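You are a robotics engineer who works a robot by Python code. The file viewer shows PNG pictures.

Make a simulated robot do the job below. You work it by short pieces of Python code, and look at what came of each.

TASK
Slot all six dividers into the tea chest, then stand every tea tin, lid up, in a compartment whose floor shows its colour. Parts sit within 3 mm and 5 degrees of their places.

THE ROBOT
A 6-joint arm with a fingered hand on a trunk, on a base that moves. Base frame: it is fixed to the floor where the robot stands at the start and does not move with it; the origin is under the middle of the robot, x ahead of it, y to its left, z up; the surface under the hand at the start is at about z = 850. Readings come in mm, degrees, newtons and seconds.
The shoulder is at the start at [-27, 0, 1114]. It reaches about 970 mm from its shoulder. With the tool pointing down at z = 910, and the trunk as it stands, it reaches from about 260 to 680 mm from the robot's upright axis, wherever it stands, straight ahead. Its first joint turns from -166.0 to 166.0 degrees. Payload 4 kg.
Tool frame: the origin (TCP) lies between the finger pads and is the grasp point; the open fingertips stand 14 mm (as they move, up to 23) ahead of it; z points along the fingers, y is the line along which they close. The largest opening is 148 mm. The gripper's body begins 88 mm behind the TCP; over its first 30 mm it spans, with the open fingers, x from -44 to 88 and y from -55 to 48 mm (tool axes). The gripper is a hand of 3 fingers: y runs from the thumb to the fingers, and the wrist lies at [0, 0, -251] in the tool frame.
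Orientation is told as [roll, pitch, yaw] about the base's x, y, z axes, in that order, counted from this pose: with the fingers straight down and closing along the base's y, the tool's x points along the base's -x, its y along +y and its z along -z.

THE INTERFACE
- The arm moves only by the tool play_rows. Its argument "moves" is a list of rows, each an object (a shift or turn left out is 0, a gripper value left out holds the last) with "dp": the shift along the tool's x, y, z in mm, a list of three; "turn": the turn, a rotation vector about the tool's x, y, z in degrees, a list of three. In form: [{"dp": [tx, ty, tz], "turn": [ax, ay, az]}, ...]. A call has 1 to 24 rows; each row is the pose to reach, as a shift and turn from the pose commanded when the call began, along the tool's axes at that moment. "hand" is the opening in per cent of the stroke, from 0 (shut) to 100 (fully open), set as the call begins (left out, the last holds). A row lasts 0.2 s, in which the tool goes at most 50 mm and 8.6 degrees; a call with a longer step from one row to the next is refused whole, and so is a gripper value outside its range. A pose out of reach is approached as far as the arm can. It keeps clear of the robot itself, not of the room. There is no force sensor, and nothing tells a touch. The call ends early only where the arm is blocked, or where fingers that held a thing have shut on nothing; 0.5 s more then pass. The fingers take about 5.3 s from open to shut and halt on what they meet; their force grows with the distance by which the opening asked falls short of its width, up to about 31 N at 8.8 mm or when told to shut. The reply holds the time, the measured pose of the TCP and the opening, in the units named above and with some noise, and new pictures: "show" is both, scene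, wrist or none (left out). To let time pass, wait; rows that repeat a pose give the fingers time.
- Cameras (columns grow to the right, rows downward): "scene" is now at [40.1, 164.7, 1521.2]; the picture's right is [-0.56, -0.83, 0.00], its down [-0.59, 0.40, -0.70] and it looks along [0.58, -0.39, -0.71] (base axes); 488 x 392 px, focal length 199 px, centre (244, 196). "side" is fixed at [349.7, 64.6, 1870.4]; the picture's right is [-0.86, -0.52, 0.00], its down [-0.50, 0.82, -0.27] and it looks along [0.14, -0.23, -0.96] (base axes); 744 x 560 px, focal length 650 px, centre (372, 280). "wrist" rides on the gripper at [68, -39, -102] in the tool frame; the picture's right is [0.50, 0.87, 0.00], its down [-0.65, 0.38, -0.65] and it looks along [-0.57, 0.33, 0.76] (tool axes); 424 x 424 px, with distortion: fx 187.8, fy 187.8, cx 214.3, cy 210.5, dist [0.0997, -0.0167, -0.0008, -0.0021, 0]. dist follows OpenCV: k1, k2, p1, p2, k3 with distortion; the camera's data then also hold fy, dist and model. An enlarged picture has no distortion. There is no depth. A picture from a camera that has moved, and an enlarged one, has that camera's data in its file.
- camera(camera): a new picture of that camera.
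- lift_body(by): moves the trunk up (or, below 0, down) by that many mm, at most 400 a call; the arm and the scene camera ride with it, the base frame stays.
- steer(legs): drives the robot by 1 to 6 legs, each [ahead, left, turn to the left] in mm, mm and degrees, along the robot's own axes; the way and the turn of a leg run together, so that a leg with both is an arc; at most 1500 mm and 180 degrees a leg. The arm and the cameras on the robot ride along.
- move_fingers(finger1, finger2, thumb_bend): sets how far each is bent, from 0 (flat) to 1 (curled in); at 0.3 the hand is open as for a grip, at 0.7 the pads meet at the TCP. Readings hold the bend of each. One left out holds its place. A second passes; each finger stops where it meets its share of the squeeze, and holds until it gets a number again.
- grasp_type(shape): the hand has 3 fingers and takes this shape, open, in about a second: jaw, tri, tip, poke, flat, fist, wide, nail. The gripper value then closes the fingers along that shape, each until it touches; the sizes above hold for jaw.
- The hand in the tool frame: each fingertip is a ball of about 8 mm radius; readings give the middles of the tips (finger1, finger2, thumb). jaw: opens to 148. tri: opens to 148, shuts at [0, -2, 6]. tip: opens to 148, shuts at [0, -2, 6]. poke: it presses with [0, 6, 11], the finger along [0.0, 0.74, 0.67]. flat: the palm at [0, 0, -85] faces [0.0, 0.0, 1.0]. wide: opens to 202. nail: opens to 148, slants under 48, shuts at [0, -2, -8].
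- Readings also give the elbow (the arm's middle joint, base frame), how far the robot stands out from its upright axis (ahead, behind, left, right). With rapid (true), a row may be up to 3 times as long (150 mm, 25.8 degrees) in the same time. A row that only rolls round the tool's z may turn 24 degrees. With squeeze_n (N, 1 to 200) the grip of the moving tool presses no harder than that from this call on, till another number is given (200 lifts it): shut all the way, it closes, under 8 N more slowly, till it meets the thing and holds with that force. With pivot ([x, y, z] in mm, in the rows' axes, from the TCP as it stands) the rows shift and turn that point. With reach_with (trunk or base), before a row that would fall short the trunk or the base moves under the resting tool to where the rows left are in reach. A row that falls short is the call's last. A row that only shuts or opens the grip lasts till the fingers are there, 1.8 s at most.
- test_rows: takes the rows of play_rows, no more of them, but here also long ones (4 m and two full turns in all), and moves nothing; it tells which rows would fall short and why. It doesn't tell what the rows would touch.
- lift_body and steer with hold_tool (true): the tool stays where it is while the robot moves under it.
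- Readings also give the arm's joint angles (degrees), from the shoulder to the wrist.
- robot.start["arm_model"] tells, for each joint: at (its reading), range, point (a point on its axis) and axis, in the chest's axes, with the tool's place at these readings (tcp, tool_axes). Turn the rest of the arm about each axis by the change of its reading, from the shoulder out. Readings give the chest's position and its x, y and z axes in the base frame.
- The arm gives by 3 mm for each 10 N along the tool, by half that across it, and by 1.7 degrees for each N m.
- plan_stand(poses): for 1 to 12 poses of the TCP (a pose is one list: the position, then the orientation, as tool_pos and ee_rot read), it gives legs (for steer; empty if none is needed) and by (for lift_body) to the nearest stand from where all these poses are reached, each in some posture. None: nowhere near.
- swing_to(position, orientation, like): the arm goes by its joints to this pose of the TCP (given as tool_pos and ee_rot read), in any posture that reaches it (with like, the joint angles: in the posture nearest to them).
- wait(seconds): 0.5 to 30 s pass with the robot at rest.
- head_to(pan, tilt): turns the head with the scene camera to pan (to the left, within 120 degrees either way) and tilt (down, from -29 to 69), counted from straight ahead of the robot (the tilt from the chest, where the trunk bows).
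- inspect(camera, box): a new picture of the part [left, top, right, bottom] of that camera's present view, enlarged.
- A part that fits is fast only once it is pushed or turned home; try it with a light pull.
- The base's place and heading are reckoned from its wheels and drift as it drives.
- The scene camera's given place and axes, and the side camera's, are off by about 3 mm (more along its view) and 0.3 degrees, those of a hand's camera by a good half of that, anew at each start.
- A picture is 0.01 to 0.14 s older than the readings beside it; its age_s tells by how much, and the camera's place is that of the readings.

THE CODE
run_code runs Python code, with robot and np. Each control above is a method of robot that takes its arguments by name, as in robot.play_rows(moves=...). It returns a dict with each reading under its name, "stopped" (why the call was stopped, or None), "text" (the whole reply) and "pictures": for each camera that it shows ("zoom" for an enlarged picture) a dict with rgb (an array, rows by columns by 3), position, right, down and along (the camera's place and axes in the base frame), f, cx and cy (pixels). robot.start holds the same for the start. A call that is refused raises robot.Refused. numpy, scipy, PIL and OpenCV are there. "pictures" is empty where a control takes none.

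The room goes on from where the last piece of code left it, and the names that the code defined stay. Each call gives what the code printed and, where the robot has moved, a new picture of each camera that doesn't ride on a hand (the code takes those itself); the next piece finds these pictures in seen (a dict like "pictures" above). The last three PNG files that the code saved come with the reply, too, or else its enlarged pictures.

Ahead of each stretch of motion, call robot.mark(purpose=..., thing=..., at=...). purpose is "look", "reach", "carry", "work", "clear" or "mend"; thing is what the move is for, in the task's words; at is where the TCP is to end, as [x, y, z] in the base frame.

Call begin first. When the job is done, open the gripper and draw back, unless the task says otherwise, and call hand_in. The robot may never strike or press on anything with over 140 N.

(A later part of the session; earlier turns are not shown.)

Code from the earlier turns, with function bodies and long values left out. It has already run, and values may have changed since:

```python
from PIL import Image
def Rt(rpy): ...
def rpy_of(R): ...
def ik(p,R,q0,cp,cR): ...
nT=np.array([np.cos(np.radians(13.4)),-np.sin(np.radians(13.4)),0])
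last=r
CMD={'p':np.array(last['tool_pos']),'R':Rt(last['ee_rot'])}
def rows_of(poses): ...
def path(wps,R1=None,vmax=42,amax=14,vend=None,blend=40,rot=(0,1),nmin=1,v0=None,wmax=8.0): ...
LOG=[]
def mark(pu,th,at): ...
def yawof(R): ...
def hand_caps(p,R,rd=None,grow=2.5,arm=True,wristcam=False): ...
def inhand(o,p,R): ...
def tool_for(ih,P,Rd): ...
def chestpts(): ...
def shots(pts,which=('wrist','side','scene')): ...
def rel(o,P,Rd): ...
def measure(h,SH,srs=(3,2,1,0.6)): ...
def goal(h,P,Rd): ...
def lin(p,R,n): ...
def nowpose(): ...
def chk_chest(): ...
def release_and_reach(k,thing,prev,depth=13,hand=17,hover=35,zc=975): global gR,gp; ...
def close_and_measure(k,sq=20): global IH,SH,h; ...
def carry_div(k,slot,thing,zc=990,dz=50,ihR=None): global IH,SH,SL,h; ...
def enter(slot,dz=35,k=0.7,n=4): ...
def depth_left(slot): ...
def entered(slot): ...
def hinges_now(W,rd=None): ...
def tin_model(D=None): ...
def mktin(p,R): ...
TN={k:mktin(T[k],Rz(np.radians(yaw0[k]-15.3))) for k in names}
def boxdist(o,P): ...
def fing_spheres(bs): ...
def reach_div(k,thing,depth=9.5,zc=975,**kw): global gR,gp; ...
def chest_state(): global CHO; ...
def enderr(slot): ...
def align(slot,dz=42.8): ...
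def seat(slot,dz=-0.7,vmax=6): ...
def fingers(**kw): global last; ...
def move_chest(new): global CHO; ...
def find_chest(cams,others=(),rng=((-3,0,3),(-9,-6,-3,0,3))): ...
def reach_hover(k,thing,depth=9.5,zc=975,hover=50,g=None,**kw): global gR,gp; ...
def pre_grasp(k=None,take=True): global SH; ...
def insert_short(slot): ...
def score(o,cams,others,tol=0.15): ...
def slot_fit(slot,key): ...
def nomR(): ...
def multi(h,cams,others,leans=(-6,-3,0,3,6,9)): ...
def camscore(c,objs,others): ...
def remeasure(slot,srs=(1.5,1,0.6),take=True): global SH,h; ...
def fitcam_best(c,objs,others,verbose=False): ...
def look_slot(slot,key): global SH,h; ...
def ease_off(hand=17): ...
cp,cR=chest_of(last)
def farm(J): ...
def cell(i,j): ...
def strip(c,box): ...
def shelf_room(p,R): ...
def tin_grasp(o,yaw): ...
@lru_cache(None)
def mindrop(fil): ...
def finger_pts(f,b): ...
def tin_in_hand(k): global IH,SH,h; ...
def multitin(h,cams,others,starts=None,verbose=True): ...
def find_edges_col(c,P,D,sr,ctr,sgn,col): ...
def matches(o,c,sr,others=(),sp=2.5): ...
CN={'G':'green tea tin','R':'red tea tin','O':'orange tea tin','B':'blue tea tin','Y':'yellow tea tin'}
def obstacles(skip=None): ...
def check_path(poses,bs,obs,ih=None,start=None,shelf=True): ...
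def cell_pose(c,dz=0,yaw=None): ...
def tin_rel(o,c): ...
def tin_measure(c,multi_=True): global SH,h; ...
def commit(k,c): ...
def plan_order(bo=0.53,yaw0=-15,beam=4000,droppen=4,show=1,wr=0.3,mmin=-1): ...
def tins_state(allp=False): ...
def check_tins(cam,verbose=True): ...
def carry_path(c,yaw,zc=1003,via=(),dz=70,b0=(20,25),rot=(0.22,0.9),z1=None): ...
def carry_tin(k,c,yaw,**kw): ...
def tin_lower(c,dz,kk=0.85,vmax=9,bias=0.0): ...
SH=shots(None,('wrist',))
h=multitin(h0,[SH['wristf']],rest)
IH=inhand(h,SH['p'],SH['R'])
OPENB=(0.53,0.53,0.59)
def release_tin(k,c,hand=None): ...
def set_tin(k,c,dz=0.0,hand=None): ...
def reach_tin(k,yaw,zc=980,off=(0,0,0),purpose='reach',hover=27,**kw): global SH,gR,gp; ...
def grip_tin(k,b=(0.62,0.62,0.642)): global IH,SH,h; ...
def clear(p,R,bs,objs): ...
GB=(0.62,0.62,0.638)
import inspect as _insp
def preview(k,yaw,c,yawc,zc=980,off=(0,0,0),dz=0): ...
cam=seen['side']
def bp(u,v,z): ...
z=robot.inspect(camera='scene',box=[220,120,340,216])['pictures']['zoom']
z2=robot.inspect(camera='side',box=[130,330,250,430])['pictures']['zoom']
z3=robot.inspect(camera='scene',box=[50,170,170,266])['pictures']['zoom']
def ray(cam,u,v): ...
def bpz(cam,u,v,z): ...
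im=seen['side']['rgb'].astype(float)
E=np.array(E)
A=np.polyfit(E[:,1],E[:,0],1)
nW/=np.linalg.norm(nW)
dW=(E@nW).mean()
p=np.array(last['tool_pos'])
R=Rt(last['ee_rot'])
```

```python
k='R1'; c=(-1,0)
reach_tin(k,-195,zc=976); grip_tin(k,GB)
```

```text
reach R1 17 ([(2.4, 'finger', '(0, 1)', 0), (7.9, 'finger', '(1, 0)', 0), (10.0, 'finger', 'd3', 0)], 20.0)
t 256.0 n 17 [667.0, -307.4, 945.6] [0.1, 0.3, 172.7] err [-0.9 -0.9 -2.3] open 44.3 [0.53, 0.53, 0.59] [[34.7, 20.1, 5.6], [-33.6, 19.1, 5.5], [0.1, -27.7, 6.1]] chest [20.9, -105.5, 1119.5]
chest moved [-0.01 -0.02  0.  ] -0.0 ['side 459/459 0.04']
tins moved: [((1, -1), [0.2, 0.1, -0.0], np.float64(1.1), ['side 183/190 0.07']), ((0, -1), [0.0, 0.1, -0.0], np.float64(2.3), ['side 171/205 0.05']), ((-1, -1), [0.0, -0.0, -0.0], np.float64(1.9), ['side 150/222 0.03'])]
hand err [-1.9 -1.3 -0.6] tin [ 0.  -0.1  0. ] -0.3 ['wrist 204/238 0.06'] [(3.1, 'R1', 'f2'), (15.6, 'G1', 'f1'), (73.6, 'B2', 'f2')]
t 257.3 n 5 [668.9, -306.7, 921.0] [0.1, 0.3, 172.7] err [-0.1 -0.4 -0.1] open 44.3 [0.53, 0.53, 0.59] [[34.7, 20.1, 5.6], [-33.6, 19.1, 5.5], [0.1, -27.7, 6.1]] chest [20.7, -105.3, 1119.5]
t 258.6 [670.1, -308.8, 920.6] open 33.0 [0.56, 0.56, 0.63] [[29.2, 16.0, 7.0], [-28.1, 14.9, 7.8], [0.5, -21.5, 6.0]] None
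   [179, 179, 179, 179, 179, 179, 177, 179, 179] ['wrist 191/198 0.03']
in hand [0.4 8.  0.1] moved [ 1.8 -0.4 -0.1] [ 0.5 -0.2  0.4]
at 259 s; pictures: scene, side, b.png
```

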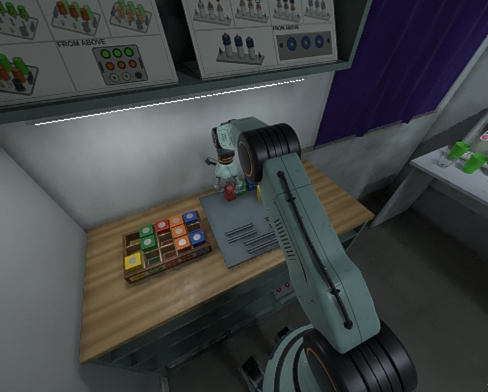

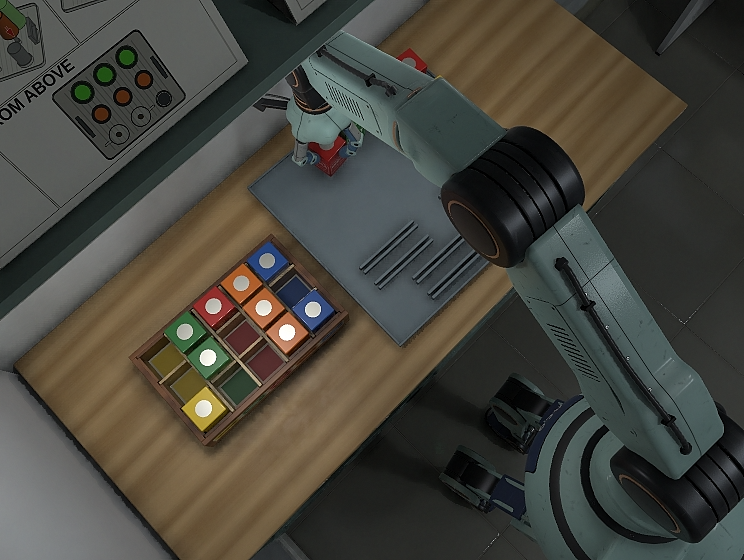

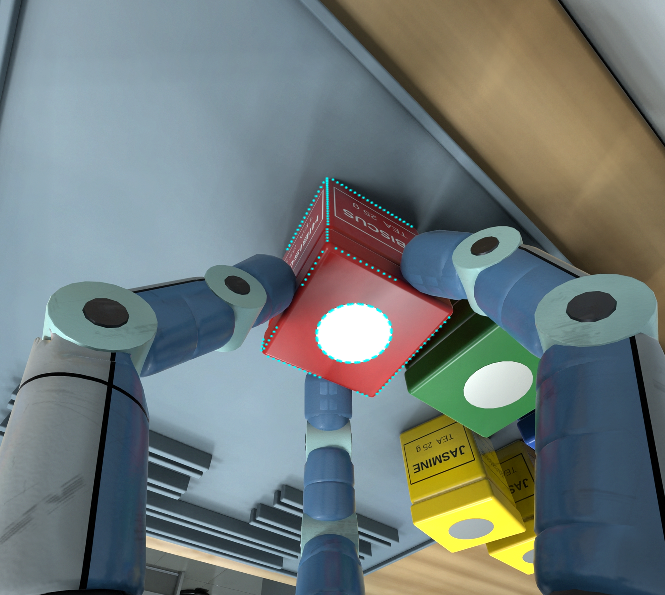

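```python
kw=dict(zc=1010,z1=945,b0=(14,20),via=[[570,-195,1010]],rot=(0.25,0.92))
ps1,tp,tR=carry_path(c,-195,**kw); print(len(ps1),rpy_of(tR),check_path(ps1,last['bend'],obstacles(k),IH)); tr=robot.test_rows(moves=rows_of(ps1))['text']; print(tr); assert tr.startswith('every')
carry_tin(k,c,-195,**kw); set_tin(k,c,dz=0)
```

```text
17 [  0.59722504  -0.0476792  164.58500024] ([(10.2, 'tin', 'G1', 0), (10.9, 'tin', '(-1, -1)', 16), (13.0, 'tin', '(0, -1)', 16)], 27.0)
every row is in reach
fingertips at the last pose, as now bent (base frame): [[591.0, 11.0, 986.0], [536.0, 27.0, 985.0], [573.0, 54.0, 987.0]]
carry 17 [  0.6  -0.  164.6] ([(10.2, 'tin', 'G1', 0), (10.9, 'tin', '(-1, -1)', 16), (13.0, 'tin', '(0, -1)', 16)], 27.0)
t 262.3 n 17 [567.0, 35.5, 993.2] [0.5, 0.2, 164.6] err [-0.4  0.7 -0.4] open 32.4 [0.56, 0.56, 0.63] [[29.6, 16.4, 7.1], [-28.6, 15.9, 8.7], [0.5, -21.5, 6.0]] chest [20.9, -105.4, 1119.5]
  cam [929, 929, 929, 929, 928, 929, 419, 928, 929, 929, 928, 928] 1549 [ 2.  -0.8 -2.1] [-0.06  0.3  -0.18]
   [229, 229, 215, 229, 229] ['wrist 175/206 0.06', 'scene 138/194 0.14']
  bottom [-0.71 -0.18 69.72] top [-1.07 -1.82 69.7 ] rot [ 1.52 -0.33  0.34] slip [-0.69 -0.9  -1.  ] [ 1.4 -0.7  0.4]
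t 264.1 n 7 [569.0, 36.2, 955.2] [1.4, -0.2, 164.6] err [ 0.6  0.4 -1.5] open 32.4 [0.56, 0.56, 0.63] [[29.6, 16.4, 7.1], [-28.6, 15.9, 8.7], [0.5, -21.5, 6.0]] chest [20.8, -105.4, 1119.5]
  cam [769, 768, 769, 768, 769, 768, 259, 768, 769, 769, 768, 769] 1259 [ 1.2 -0.2  0.4] [-0.22  0.29 -0.22]
   [207, 207, 207, 207, 207] ['wrist 177/202 0.05', 'scene 104/160 0.25']
  bottom [ 0.04 -0.38 32.36] top [ 0.81 -0.26 32.36] rot [-0.12  0.72 -0.19] slip [-0.02  0.09 -0.18] [-0.5  0.8 -0.6]
t 265.3 n 5 [568.8, 35.2, 924.3] [1.6, 0.2, 164.6] err [ 0.9 -0.9 -0. ] open 32.4 [0.56, 0.56, 0.63] [[29.6, 16.4, 7.1], [-28.6, 15.9, 8.7], [0.5, -21.5, 6.0]] chest [21.0, -105.4, 1119.5]
  cam [600] 961 [ 1.1 -0.4  0. ] [-0.08  0.36 -0.14]
   [134, 134, 134, 133, 133] ['wrist 111/141 0.03', 'scene 59/62 0.26']
  bottom [ 0.66 -2.14  0.65] top [ 0.47 -1.3   0.64] rot [-0.78 -0.17  0.3 ] slip [0.29 0.13 0.46] [-0.6 -0.4  0.5]
t 266.3 [568.0, 35.3, 923.7] open 44.3 [0.53, 0.53, 0.59] [[34.0, 19.8, 6.4], [-34.4, 19.4, 5.6], [0.1, -28.4, 5.5]] None
  cam [592, 592, 592, 592, 592, 592, 591, 592, 592, 592, 592, 592] 968 [ 0.6 -1.5 -0.7] [ 0.13  0.41 -0.21]
   [159] ['wrist 126/166 0.03', 'scene 69/71 0.10']
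  bottom [ 0.68 -1.98  0.02] top [ 0.58 -1.71  0.02] rot [-0.25 -0.09 -0.08] slip [-0.07 -0.36 -1.24] [ 0.4 -0.1 -0.3]
at 266 s; pictures: scene, side, a.png
```

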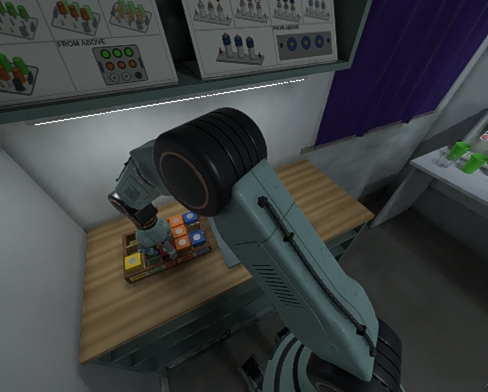

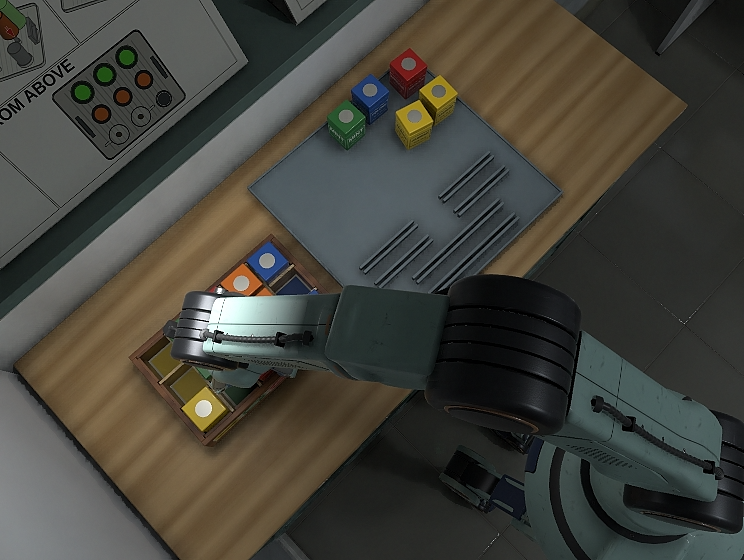

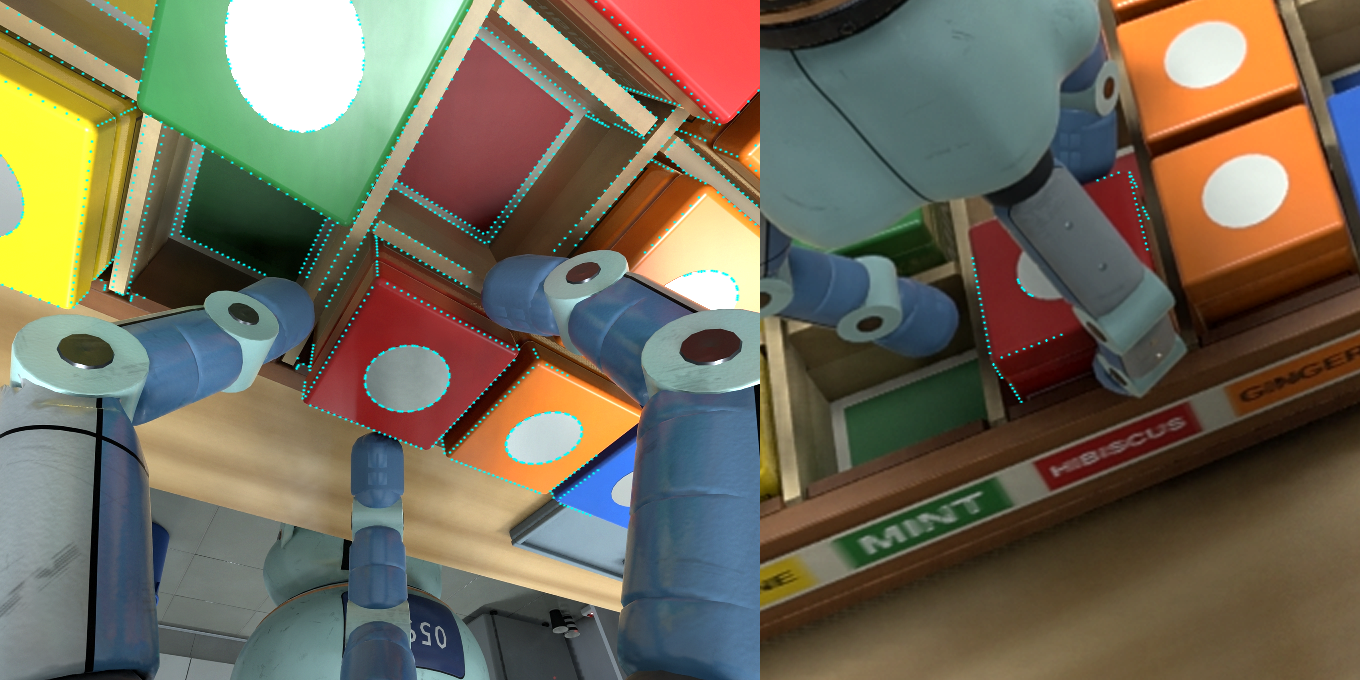

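```python
k='Y1'; c=(1,2)
preview(k,-195,c,-195,zc=980)
reach_tin(k,-195,zc=980); grip_tin(k,GB)
```

```text
19 -209.0649699486131 ([(2.2, 'finger', '(-1, 0)', 0), (8.9, 'finger', '(0, -1)', 0), (10.5, 'finger', 'chest', 0)], 30.0)
every row is in reach
fingertips at the last pose, as now bent (base frame): [[596.0, -458.0, 941.0], [537.0, -425.0, 941.0], [590.0, -398.0, 941.0]]
grasp [(3.1, 'Y1', 'f2'), (8.6, 'Y2', 'f1'), (11.3, 'R2', 'f1')]
at cell [(6.0, '(0, 1)', 'f2'), (7.3, 'chest', 'f1'), (7.9, 'd0', 'f2')]
every row is in reach
fingertips at the last pose, as now bent (base frame): [[726.0, 81.0, 916.0], [660.0, 99.0, 916.0], [706.0, 138.0, 916.0]]
reach Y1 19 ([(2.2, 'finger', '(-1, 0)', 0), (8.9, 'finger', '(0, -1)', 0), (10.5, 'finger', 'chest', 0)], 30.0)
t 270.6 n 19 [575.5, -425.1, 949.3] [-0.2, 0.0, 150.7] err [-0.3 -2.4  1.5] open 43.6 [0.53, 0.53, 0.59] [[34.0, 19.8, 6.4], [-34.4, 19.4, 5.6], [0.1, -28.4, 5.5]] chest [20.7, -105.4, 1119.5]
chest moved [-0.01 -0.01  0.  ] -0.0 ['side 410/410 0.04']
tins moved: [((1, -1), [0.2, 0.1, -0.0], np.float64(1.1), ['side 187/192 0.07']), ((0, -1), [0.0, 0.1, -0.0], np.float64(2.2), ['side 171/205 0.05']), ((-1, -1), [0.0, -0.0, -0.0], np.float64(1.9), ['side 150/221 0.04'])]
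hand err [-2.2 -2.2  0.4] tin [ 0.8  0.2 -0. ] -0.1 ['wrist 226/245 0.08'] [(3.1, 'Y1', 'f2'), (8.6, 'Y2', 'f1'), (11.3, 'R2', 'f1')]
t 271.9 n 5 [577.6, -424.0, 921.1] [-0.2, -0.1, 150.7] err [ 0.3 -1.8  0.4] open 43.6 [0.53, 0.53, 0.59] [[34.0, 19.8, 6.4], [-34.4, 19.4, 5.6], [0.1, -28.4, 5.5]] chest [20.8, -105.4, 1119.5]
t 273.2 [577.9, -424.0, 921.4] open 31.8 [0.56, 0.56, 0.62] [[28.7, 15.5, 8.0], [-29.2, 16.4, 7.1], [-0.4, -21.1, 5.9]] None
   [184, 184, 184, 184, 184, 184, 184, 184, 184] ['wrist 193/199 0.03']
in hand [0.  7.8 0.2] moved [ 1.1  0.3 -0.1] [ 0.7 -0.   0. ]
at 273 s; pictures: scene, side, b.png
```

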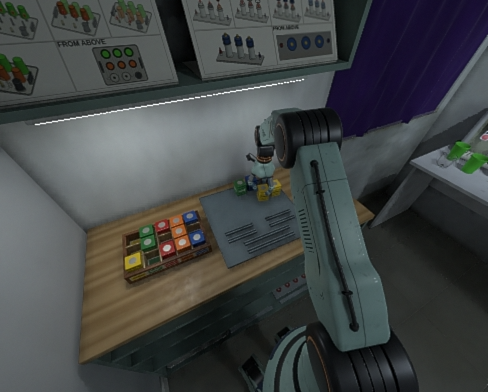

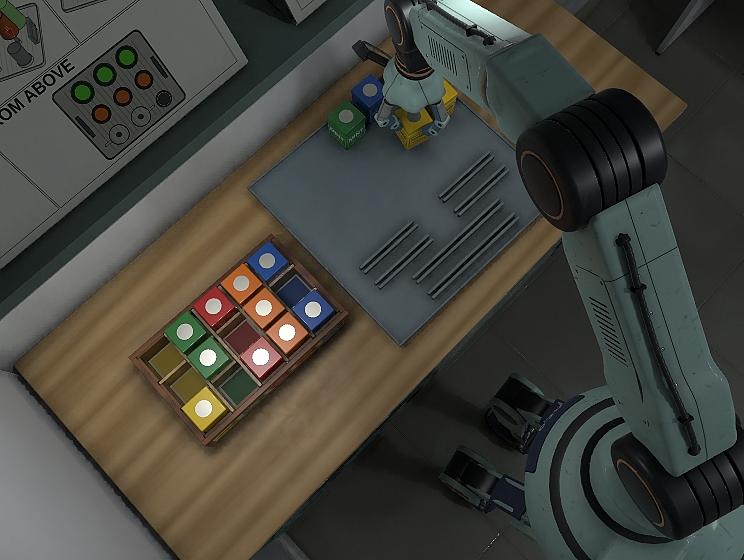

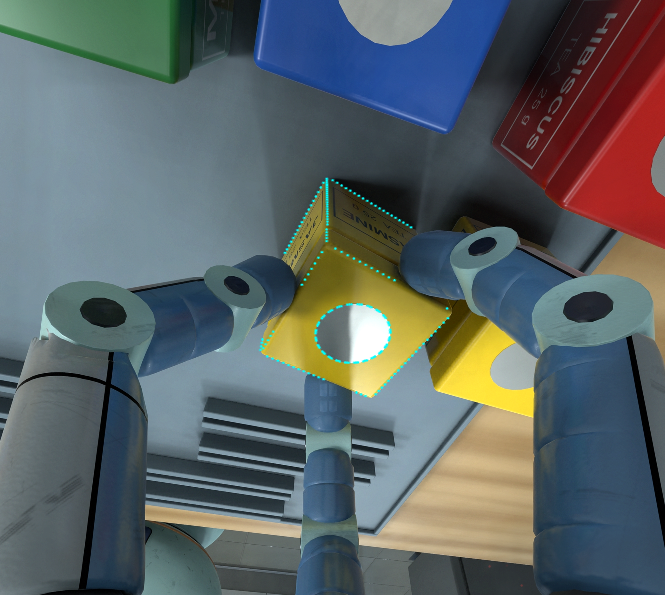

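```python
for kw in (dict(zc=1003,z1=950,b0=(16,20),via=[[560,-260,1005]],rot=(0.25,0.92)),dict(zc=1003,z1=950,b0=(16,20),via=[[560,-260,1005],[630,60,1005]],rot=(0.25,0.92))):
    ps1,tp,tR=carry_path(c,-195,**kw); print(len(ps1),rpy_of(tR),check_path(ps1,last['bend'],obstacles(k),IH)); print([shelf_room(*p) for p in ps1]); tr=robot.test_rows(moves=rows_of(ps1[:24]))['text']; print(tr)
print(ik(tp,tR,np.array(last['joint angles']),cp,cR)[0].round(0))
```

```text
22 [  0.47820705  -0.02705676 164.84198655] ([(9.9, 'tin', '(1, 1)', 21), (12.3, 'finger', 'Y2', 0), (12.4, 'tin', '(0, 1)', 21)], 20.0)
[60.0, 54.0, 45.0, 41.0, 37.0, 34.0, 31.0, 29.0, 28.0, 26.0, 24.0, 22.0, 21.0, 21.0, 20.0, 21.0, 22.0, 24.0, 27.0, 32.0, 37.0, 41.0]
every row is in reach
fingertips at the last pose, as now bent (base frame): [[722.0, 85.0, 986.0], [666.0, 101.0, 986.0], [703.0, 129.0, 987.0]]
22 [  0.47820705  -0.02705676 164.84198655] ([(9.9, 'tin', '(1, 1)', 21), (12.3, 'finger', 'Y2', 0), (12.4, 'tin', '(0, 1)', 21)], 30.0)
[60.0, 53.0, 45.0, 40.0, 37.0, 34.0, 31.0, 30.0, 30.0, 30.0, 30.0, 30.0, 31.0, 31.0, 32.0, 33.0, 33.0, 31.0, 30.0, 32.0, 37.0, 41.0]
every row is in reach
fingertips at the last pose, as now bent (base frame): [[722.0, 85.0, 986.0], [666.0, 101.0, 986.0], [703.0, 129.0, 987.0]]
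[-25.  51.   0.  44.  -4.  78. 125.]
at 273 s; pictures: scene, side
```

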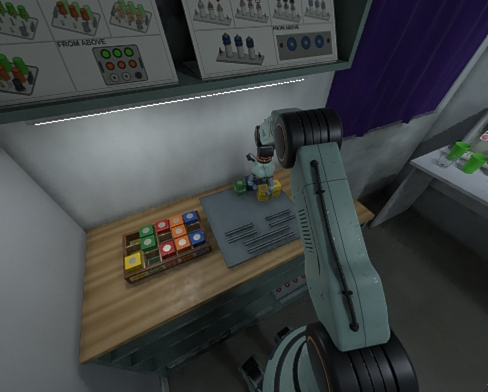

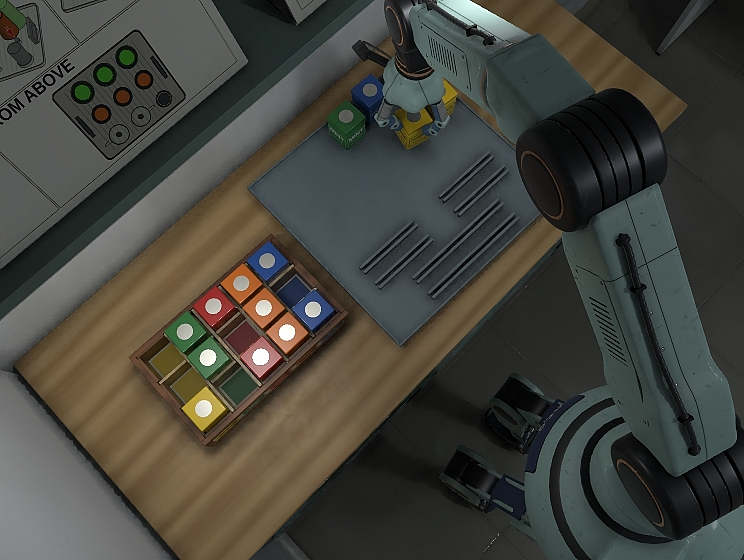

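```python
carry_tin(k,c,-195,**kw); set_tin(k,c,dz=0)
```

```text
carry 22 [  0.5  -0.  164.8] ([(9.9, 'tin', '(1, 1)', 21), (12.3, 'finger', 'Y2', 0), (12.4, 'tin', '(0, 1)', 21)], 30.0)
t 278.1 n 22 [698.9, 107.5, 993.5] [0.3, -0.1, 164.9] err [ 1.3 -1.8 -0.2] open 32.0 [0.56, 0.56, 0.63] [[28.7, 15.5, 8.0], [-29.2, 16.4, 7.1], [0.1, -19.8, 6.4]] chest [20.8, -105.4, 1119.5]
  cam [613] 838 [ 1.9  2.2 -2. ] [-0.21  0.67 -0.04]
   [195, 194, 196, 196, 196] ['wrist 156/194 0.03', 'scene 158/178 0.47']
  bottom [-0.35 -3.01 68.11] top [ 0.95 -2.88 68.1 ] rot [-0.12  1.21  0.26] slip [-0.22 -1.05 -0.52] [0.3 0.6 0.1]
t 279.7 n 7 [698.3, 111.3, 957.5] [0.3, 1.0, 164.9] err [ 0.8 -0.2 -1.1] open 32.0 [0.56, 0.56, 0.63] [[28.7, 15.5, 8.0], [-29.2, 16.4, 7.1], [0.1, -19.8, 6.4]] chest [20.9, -105.4, 1119.5]
  cam [570] 794 [ 1.3 -0.3 -1.1] [-0.16  0.35 -0.09]
   [207, 207, 207, 207, 207] ['wrist 157/166 0.04', 'scene 102/103 0.31']
  bottom [ 0.24  0.51 33.56] top [ 0.46 -0.64 33.55] rot [ 1.06  0.2  -0.03] slip [0.17 0.03 0.18] [ 0.9  0.1 -0.1]
t 281.2 n 6 [697.5, 112.3, 924.6] [1.2, 1.1, 164.9] err [ 0.2  0.2 -0.3] open 32.0 [0.56, 0.56, 0.63] [[28.7, 15.5, 8.0], [-29.2, 16.4, 7.1], [0.1, -19.8, 6.4]] chest [20.8, -105.4, 1119.5]
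  cam [568] 784 [ 0.5 -1.2 -0.3] [-0.2   0.22 -0.16]
   [129, 128, 128, 129, 129] ['wrist 107/140 0.02', 'scene 49/50 0.28']
  bottom [-0.94  0.2   1.01] top [-1.2   0.52  1.  ] rot [-0.29 -0.24 -0.22] slip [0.11 0.1  0.18] [-0.4 -0.2 -0.3]
t 282.3 [697.5, 112.3, 924.1] open 44.1 [0.53, 0.53, 0.59] [[34.2, 20.4, 6.3], [-34.4, 19.4, 6.1], [0.0, -28.1, 6.5]] None
  cam [596] 835 [ 0.5 -1.4 -0.4] [-0.18  0.24 -0.19]
   [159] ['wrist 132/167 0.04', 'scene 64/68 0.16']
  bottom [-0.62 -0.05 -0.19] top [-1.03 -0.35 -0.2 ] rot [ 0.27 -0.38 -0.34] slip [-0.1  -0.78 -0.65] [ 0.5 -0.3 -0.1]
at 282 s; pictures: scene, side, a.png
```

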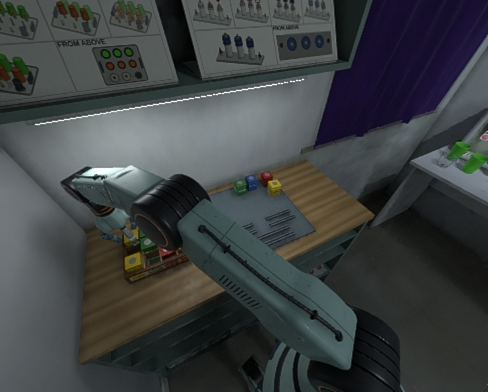

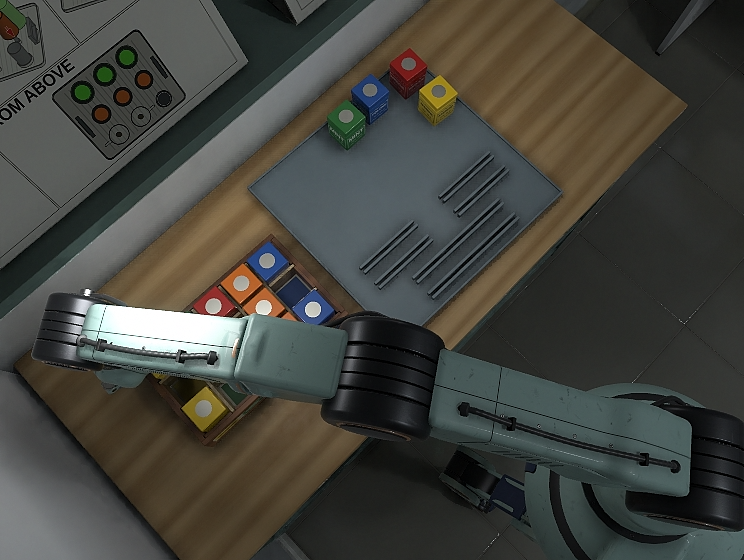

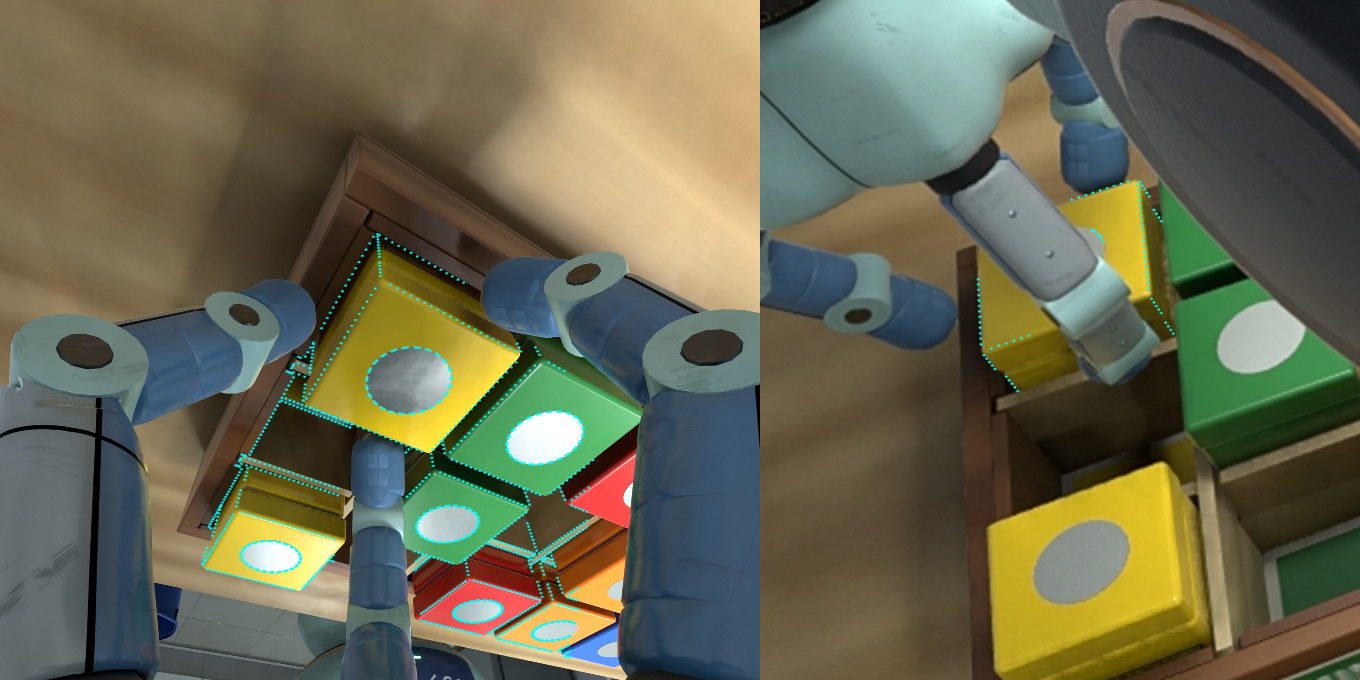

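```python
k='Y2'; c=(0,2)
preview(k,-105,c,-105,zc=978,off=(0,0,-2),dz=15)
preview(k,-195,c,-195,zc=978,off=(0,0,-2),dz=15)
```

```text
24 -109.61397642389596 ([(3.0, 'finger', '(1, 2)', 0), (8.8, 'finger', '(0, 1)', 0), (10.3, 'finger', 'chest', 0)], 29.0)
every row is in reach
fingertips at the last pose, as now bent (base frame): [[583.0, -463.0, 943.0], [560.0, -527.0, 943.0], [526.0, -479.0, 943.0]]
grasp [(3.1, 'Y2', 'f1'), (27.0, 'R2', 'f1'), (30.8, 'B2', 'f1')]
at cell [(2.8, '(-1, 2)', 'th'), (3.2, '(0, 1)', 'f2'), (14.3, '(1, 1)', 'f2')]
every row is in reach
fingertips at the last pose, as now bent (base frame): [[664.0, 145.0, 931.0], [646.0, 79.0, 931.0], [609.0, 124.0, 931.0]]
23 -199.61397642389596 ([(3.0, 'finger', '(1, 2)', 0), (8.8, 'finger', '(0, 1)', 0), (10.4, 'finger', 'chest', 0)], 27.0)
every row is in reach
fingertips at the last pose, as now bent (base frame): [[589.0, -513.0, 943.0], [525.0, -490.0, 943.0], [573.0, -457.0, 943.0]]
grasp [(0.8, 'R2', 'f1'), (3.1, 'Y2', 'f1'), (46.4, 'B2', 'th')]
at cell [(2.7, '(-1, 2)', 'f2'), (2.9, '(1, 2)', 'f1'), (12.4, '(1, 1)', 'f1')]
every row is in reach
fingertips at the last pose, as now bent (base frame): [[675.0, 95.0, 931.0], [609.0, 113.0, 931.0], [654.0, 150.0, 931.0]]
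at 282 s; pictures: scene, side
```

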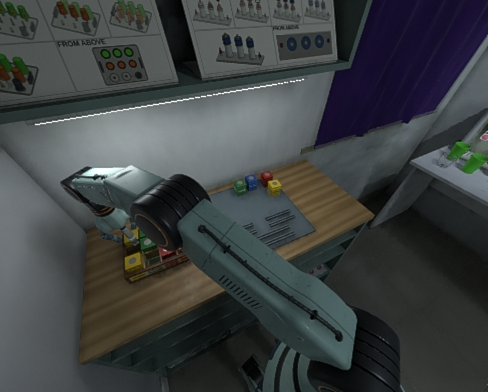

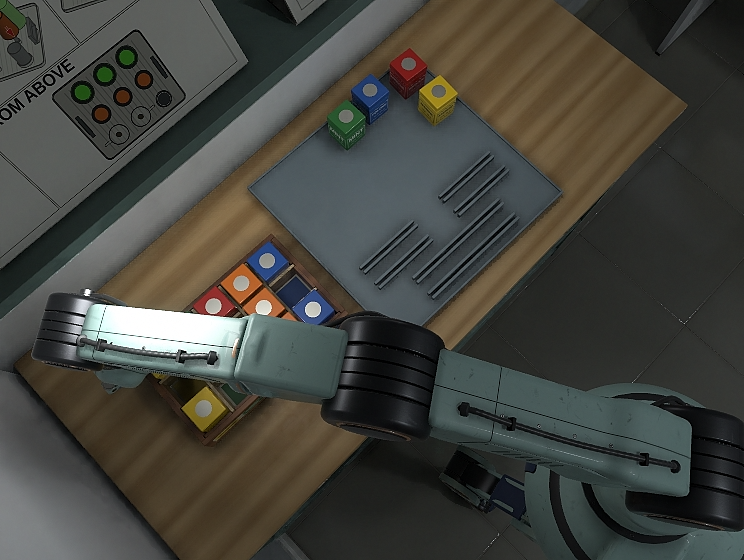

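```python
reach_tin(k,-105,zc=978,off=(0,0,-2),hover=25); grip_tin(k,GB)
```

```text
reach Y2 24 ([(3.0, 'finger', '(1, 2)', 0), (8.8, 'finger', '(0, 1)', 0), (10.3, 'finger', 'chest', 0)], 29.0)
t 287.5 n 24 [552.8, -489.0, 945.6] [-0.1, -0.2, -109.7] err [ 0.8 -1.4 -2.3] open 44.0 [0.53, 0.53, 0.59] [[34.2, 20.4, 6.3], [-34.4, 19.4, 6.1], [0.0, -28.1, 6.5]] chest [20.8, -105.4, 1119.5]
chest moved [-0.01 -0.02  0.  ] 0.0 ['side 342/342 0.04']
tins moved: [((1, -1), [0.2, 0.1, -0.0], np.float64(1.1), ['side 185/191 0.06']), ((0, -1), [0.0, 0.1, -0.0], np.float64(2.2), ['side 172/205 0.05']), ((-1, -1), [0.0, -0.0, -0.0], np.float64(1.9), ['side 148/221 0.04'])]
hand err [-1.1 -1.9 -2. ] tin [0.5 1.  1. ] 0.3 ['wrist 246/246 0.08'] [(3.1, 'Y2', 'f1'), (27.0, 'R2', 'f1'), (30.8, 'B2', 'f1')]
t 288.8 n 5 [552.0, -487.6, 922.6] [-0.1, -0.2, -109.7] err [-0.6 -0.4 -1.3] open 44.0 [0.53, 0.53, 0.59] [[34.2, 20.4, 6.3], [-34.4, 19.4, 6.1], [0.0, -28.1, 6.5]] chest [20.8, -105.3, 1119.5]
t 290.0 [551.8, -487.6, 923.0] open 32.1 [0.56, 0.56, 0.63] [[29.0, 16.0, 7.9], [-28.7, 16.9, 8.3], [0.1, -21.4, 6.4]] None
   [185, 185, 185, 185, 185, 185, 185, 185, 111] ['wrist 195/195 0.04']
in hand [-0.1  7.8  2.5] moved [-1.5  1.5 -0.1] [ 0.3  0.5 -0.3]
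at 290 s; pictures: scene, side, b.png
```

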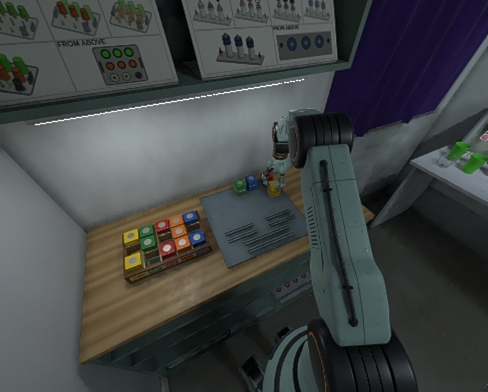

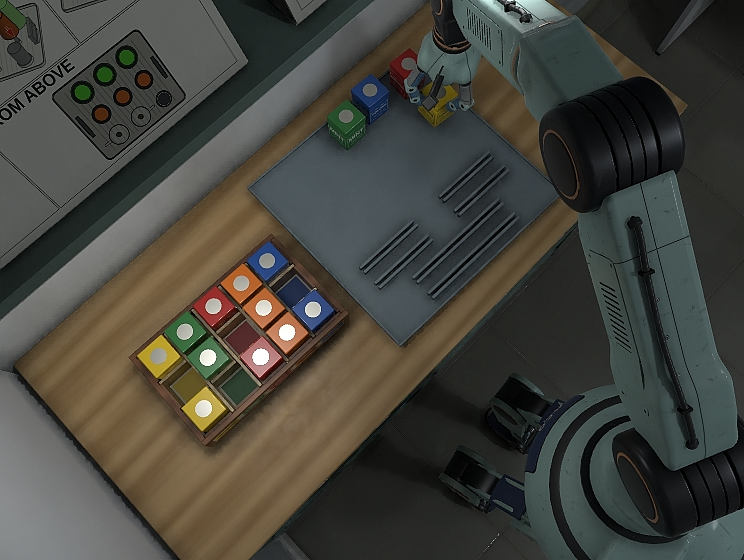

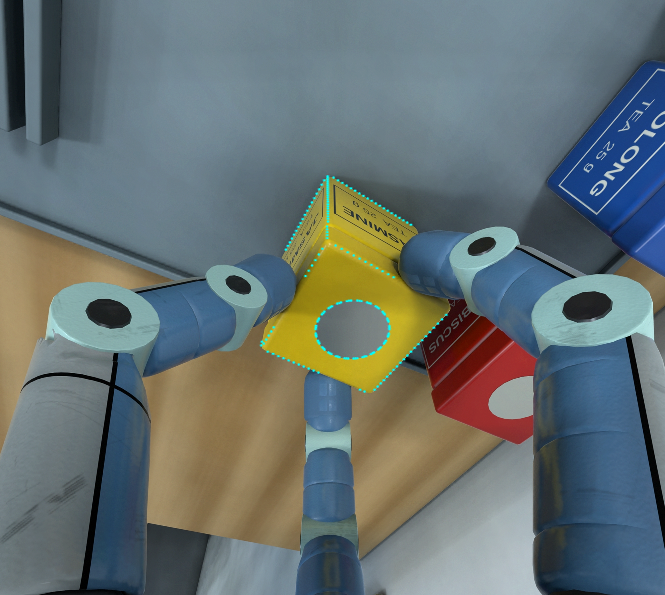

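```python
def carry_path(c,yaw,zc=1003,via=(),dz=70,b0=(20,25),rot=(0.22,0.9),z1=None,vmax=34):
    ty=yaw+yawof(h['R'])-rpy_of(CMD['R'])[2]; tp,tR=tool_for(IH,*cell_pose(c,dz,ty)); p0=CMD['p'].copy()
    return path([[p0[0],p0[1],z1 or zc],*via,[tp[0],tp[1],zc],tp],tR,blend=[b0]+[40]*len(via)+[(35,9)],rot=rot,v0=(10,12),vmax=vmax,amax=8),tp,tR
kw=dict(zc=1010,z1=950,b0=(16,20),via=[[555,-260,1010]],rot=(0.25,0.92),vmax=36)
ps1,tp,tR=carry_path(c,-105,**kw); print(len(ps1),rpy_of(tR),check_path(ps1,last['bend'],obstacles(k),IH)); assert len(ps1)<=24
carry_tin(k,c,-105,**kw)
b,t,rv=tin_rel(h,c); assert np.abs(b[:2]).max()<7 and np.abs(rv).max()<7 and b[2]>43
tin_lower(c,33); b,t,rv=tin_measure(c)
print('in hand',inhand(multitin(dict(h,p=SH['wrist']['pos']+SH['wrist']['R'].T@(SH['wristf']['R']@(h['p']-SH['wristf']['pos']))),[SH['wrist']],[],starts=[(0,0,0)]),SH['p'],SH['R'])[0].round(1))
```

```text
23 [   0.48205241   -0.48896738 -104.89073934] ([(10.0, 'tin', '(0, 1)', 22), (10.1, 'tin', '(-1, 2)', 22), (10.4, 'tin', '(1, 2)', 22)], 29.0)
carry 23 [   0.5   -0.5 -104.9] ([(10.0, 'tin', '(0, 1)', 22), (10.1, 'tin', '(-1, 2)', 22), (10.4, 'tin', '(1, 2)', 22)], 29.0)
t 295.0 n 23 [637.5, 116.8, 995.1] [0.5, -0.7, -105.0] err [ 0.7 -0.8 -0.9] open 31.8 [0.56, 0.56, 0.64] [[29.0, 16.0, 7.9], [-28.7, 16.9, 8.3], [0.1, -21.4, 6.4]] chest [20.8, -105.4, 1119.5]
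  cam [659] 984 [-0.7 -1.  -0.2] [-0.13 -0.01 -0.12]
   [250, 250, 250, 250, 250] ['wrist 161/190 0.04', 'scene 163/211 0.21']
  bottom [ 0.76 -2.31 69.15] top [ 1.1  -1.68 69.14] rot [-0.59  0.32 -0.12] slip [ 0.58 -0.21 -0.37] [-0.1  0.5  0.2]
t 296.7 n 7 [636.1, 116.6, 960.9] [0.9, 0.1, -104.8] err [-0.3 -2.2  1.1] open 31.8 [0.56, 0.56, 0.64] [[29.0, 16.0, 7.9], [-28.7, 16.9, 8.3], [0.1, -21.4, 6.4]] chest [20.9, -105.4, 1119.5]
  cam [724] 1105 [1.3 0.7 0.8] [ 0.03  0.11 -0.16]
   [221, 222, 222, 221, 222] ['wrist 168/200 0.04', 'scene 87/105 0.12']
  bottom [ 0.17 -0.03 34.72] top [ 0.27 -0.3  34.72] rot [0.25 0.09 0.15] slip [ 0.01 -0.03 -0.08] [ 0.  0. -0.]
   [146] ['wrist 161/194 0.03']
in hand [-0.1  8.4  2.9]
at 297 s; pictures: scene, side, a.png
```

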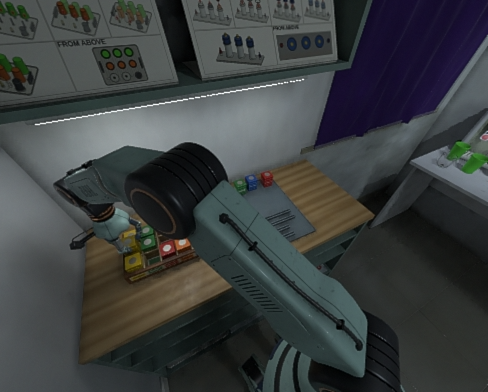

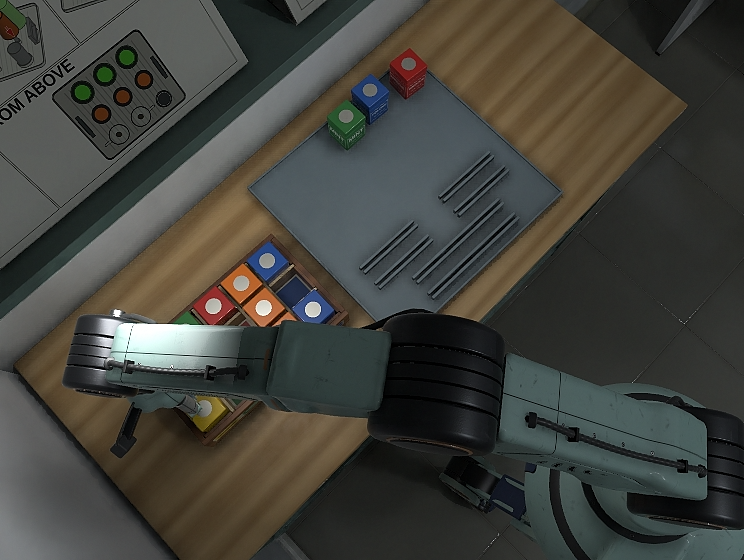

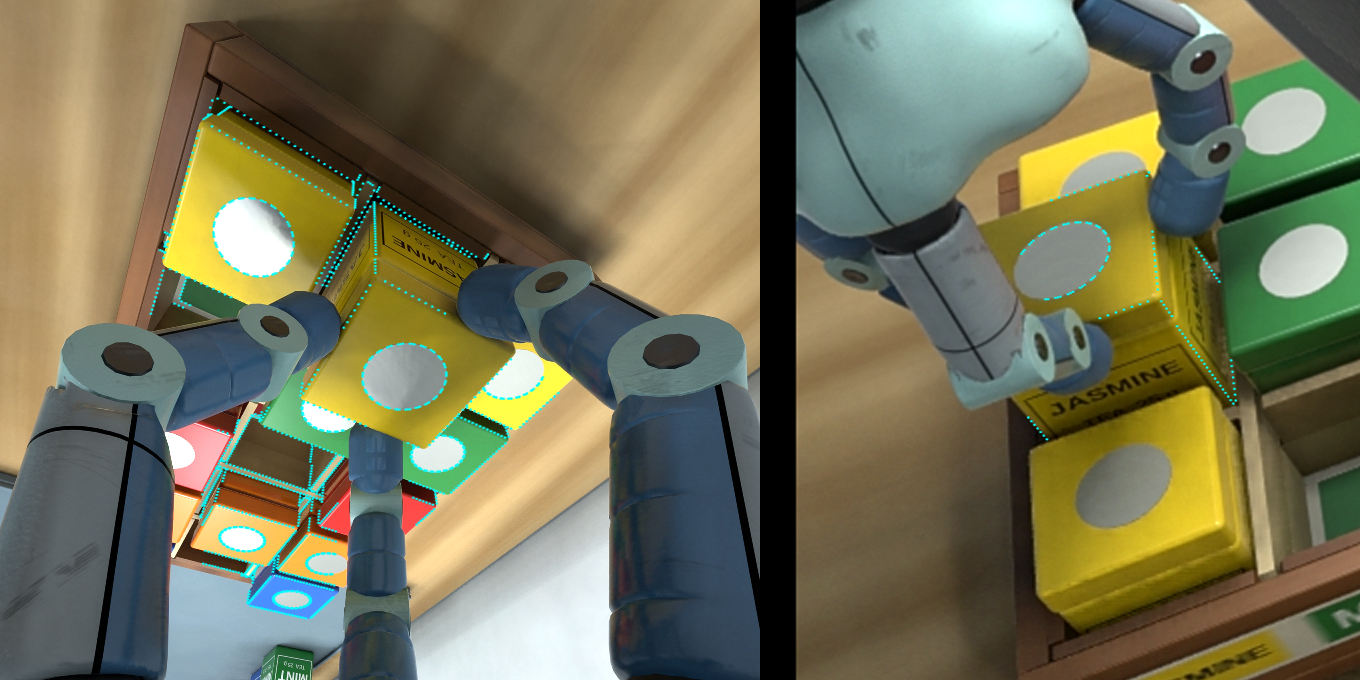

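```python
tin_lower(c,14.3); b,t,rv=tin_measure(c)
assert t[2]<18 and np.abs(b[:2]).max()<1.8 and np.abs(rv).max()<2
b,t,rv=release_tin(k,c); assert abs(t[2])<1.5; commit(k,c)
```

```text
t 297.8 n 4 [635.7, 118.8, 938.2] [0.9, 0.1, -104.8] err [-0.6 -0.3 -1.2] open 31.8 [0.56, 0.56, 0.64] [[29.0, 16.0, 7.9], [-28.7, 16.9, 8.3], [0.1, -21.4, 6.4]] chest [20.9, -105.4, 1119.5]
  cam [745] 1064 [-0.4  0.1  0.1] [-0.1  -0.02 -0.2 ]
   [147, 147, 147, 147, 147] ['wrist 101/129 0.02', 'scene 55/75 0.13']
  bottom [ 0.54 -0.06 13.19] top [-0.05 -0.04 13.19] rot [-0.02 -0.55  0.16] slip [ 0.04 -0.14 -0.14] [-0.4 -0.5  0. ]
t 298.9 [635.6, 118.9, 938.7] open 44.4 [0.53, 0.53, 0.59] [[33.8, 19.7, 6.0], [-33.9, 19.1, 5.7], [0.0, -28.7, 6.2]] None
  cam [685, 682, 686, 685, 685, 685, 684, 685, 684, 685, 685, 684] 1182 [ 0.2 -0.4  0.1] [-0.06 -0.07 -0.24]
   [34] ['wrist 40/171 0.02', 'scene 13/79 0.95']
  bottom [-4.13 -4.19 14.65] top [-0.    0.62 14.33] rot [-4.57  3.69 -3.41] slip [0.34 0.91 0.99] [-3.2  5.4 -3.6]
Traceback (most recent call last):
  File "code120", line 3, in <module>
    b,t,rv=release_tin(k,c); assert abs(t[2])<1.5; commit(k,c)
                                    ^^^^^^^^^^^^^
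AssertionError
at 299 s; pictures: scene, side, a.png
```

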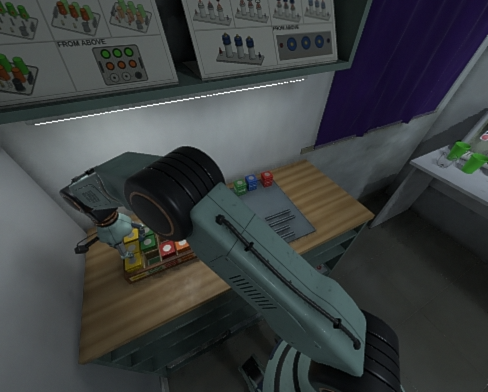

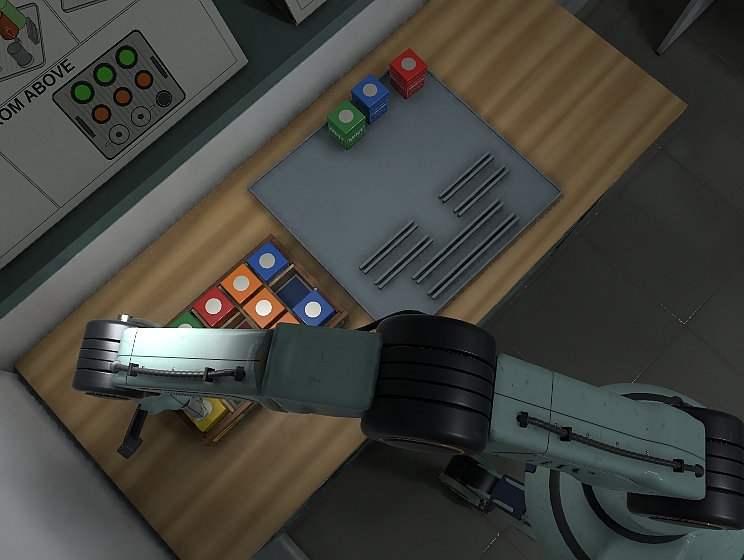

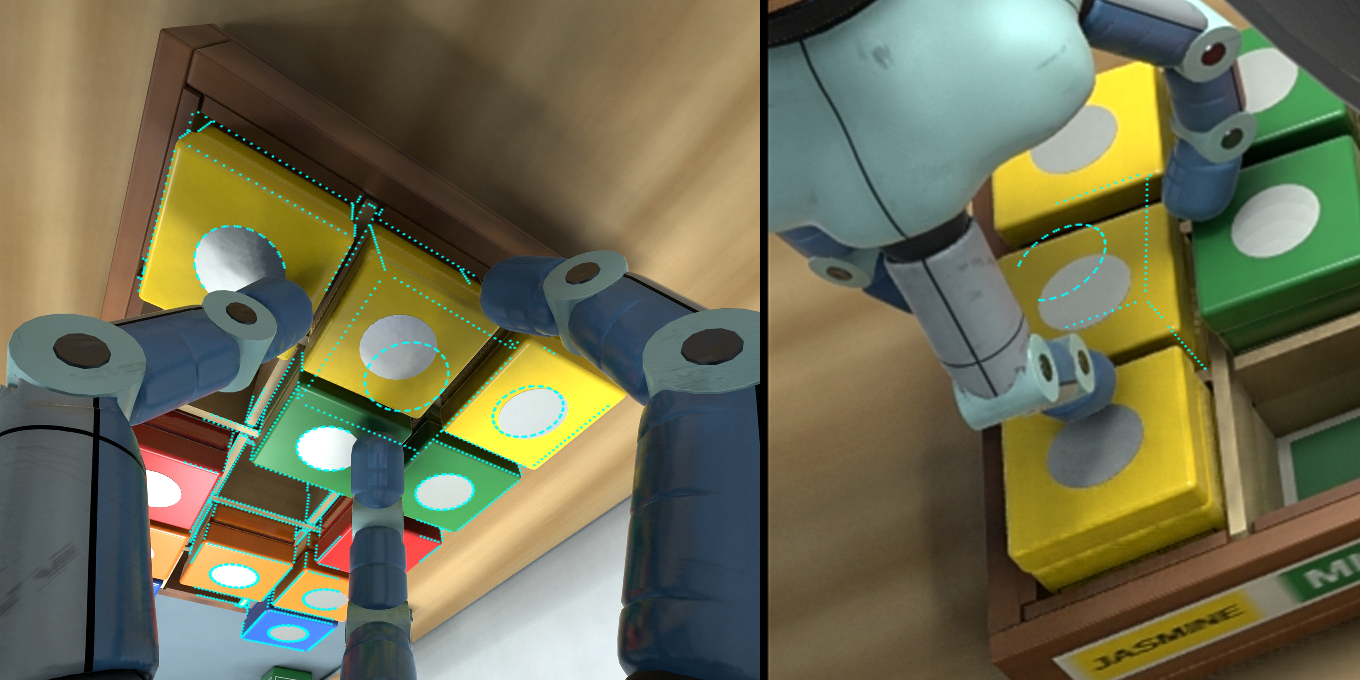

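```python
def seated_measure(c,y):
    global h
    P,Rd=cell_pose(c,0,y); h=dict(h,p=P,R=Rd); return tin_measure(c)
b,t,rv=seated_measure(c,yawof(h['R'])); assert abs(t[2])<1.5; commit(k,c)
def set_tin_high(k,c):
    b,t,rv=tin_rel(h,c); assert np.abs(b[:2]).max()<7 and np.abs(rv).max()<7 and b[2]>64
    tin_lower(c,33); b,t,rv=tin_measure(c)
    assert b[2]<36.5 and np.abs(rv).max()<4 and np.abs(b[:2]).max()<3
    dz=16.9-IH[0][2]; tin_lower(c,dz); b,t,rv=tin_measure(c); assert t[2]<dz+3.5 and np.abs(b[:2]).max()<2.1 and np.abs(rv).max()<2.5
    mark('clear',CN[k[0]],CMD['p']+[0,0,40]); fingers(finger1=OPENB[0],finger2=OPENB[1],thumb_bend=OPENB[2])
    b,t,rv=seated_measure(c,yawof(h['R'])); assert abs(t[2])<1.5; commit(k,c)
preview('R2',-105,(0,0),-105,zc=976,off=(0,0,-2),dz=15)
```

```text
cam [688, 685, 684, 683, 683, 684, 683, 684, 684, 684, 684, 684] 1193 [ 0.3 -0.4  0.2] [-0.05 -0.02 -0.24]
   [188, 189, 189, 188, 188] ['wrist 145/148 0.04', 'scene 75/91 0.12']
  bottom [-2.41 -0.58 -0.44] top [-1.4  -0.13 -0.45] rot [-0.41  0.93  0.17] slip [-1.39  0.18 -0.47] [-0.2  1.   0.2]
23 -108.48207846255883 ([(3.3, 'finger', '(-1, 2)', 0), (4.5, 'finger', '(0, 1)', 0), (7.6, 'finger', '(0, 2)', 0)], 23.0)
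every row is in reach
fingertips at the last pose, as now bent (base frame): [[650.0, -481.0, 944.0], [628.0, -546.0, 943.0], [593.0, -498.0, 943.0]]
grasp [(3.1, 'R2', 'f2'), (8.9, 'B2', 'f1'), (66.5, 'G1', 'f1')]
at cell [(2.5, '(-1, 0)', 'th'), (2.7, '(0, -1)', 'f2'), (3.1, '(0, 1)', 'f1')]
every row is in reach
fingertips at the last pose, as now bent (base frame): [[636.0, 43.0, 931.0], [618.0, -23.0, 931.0], [580.0, 22.0, 931.0]]
at 299 s; pictures: scene, side, a.png
```

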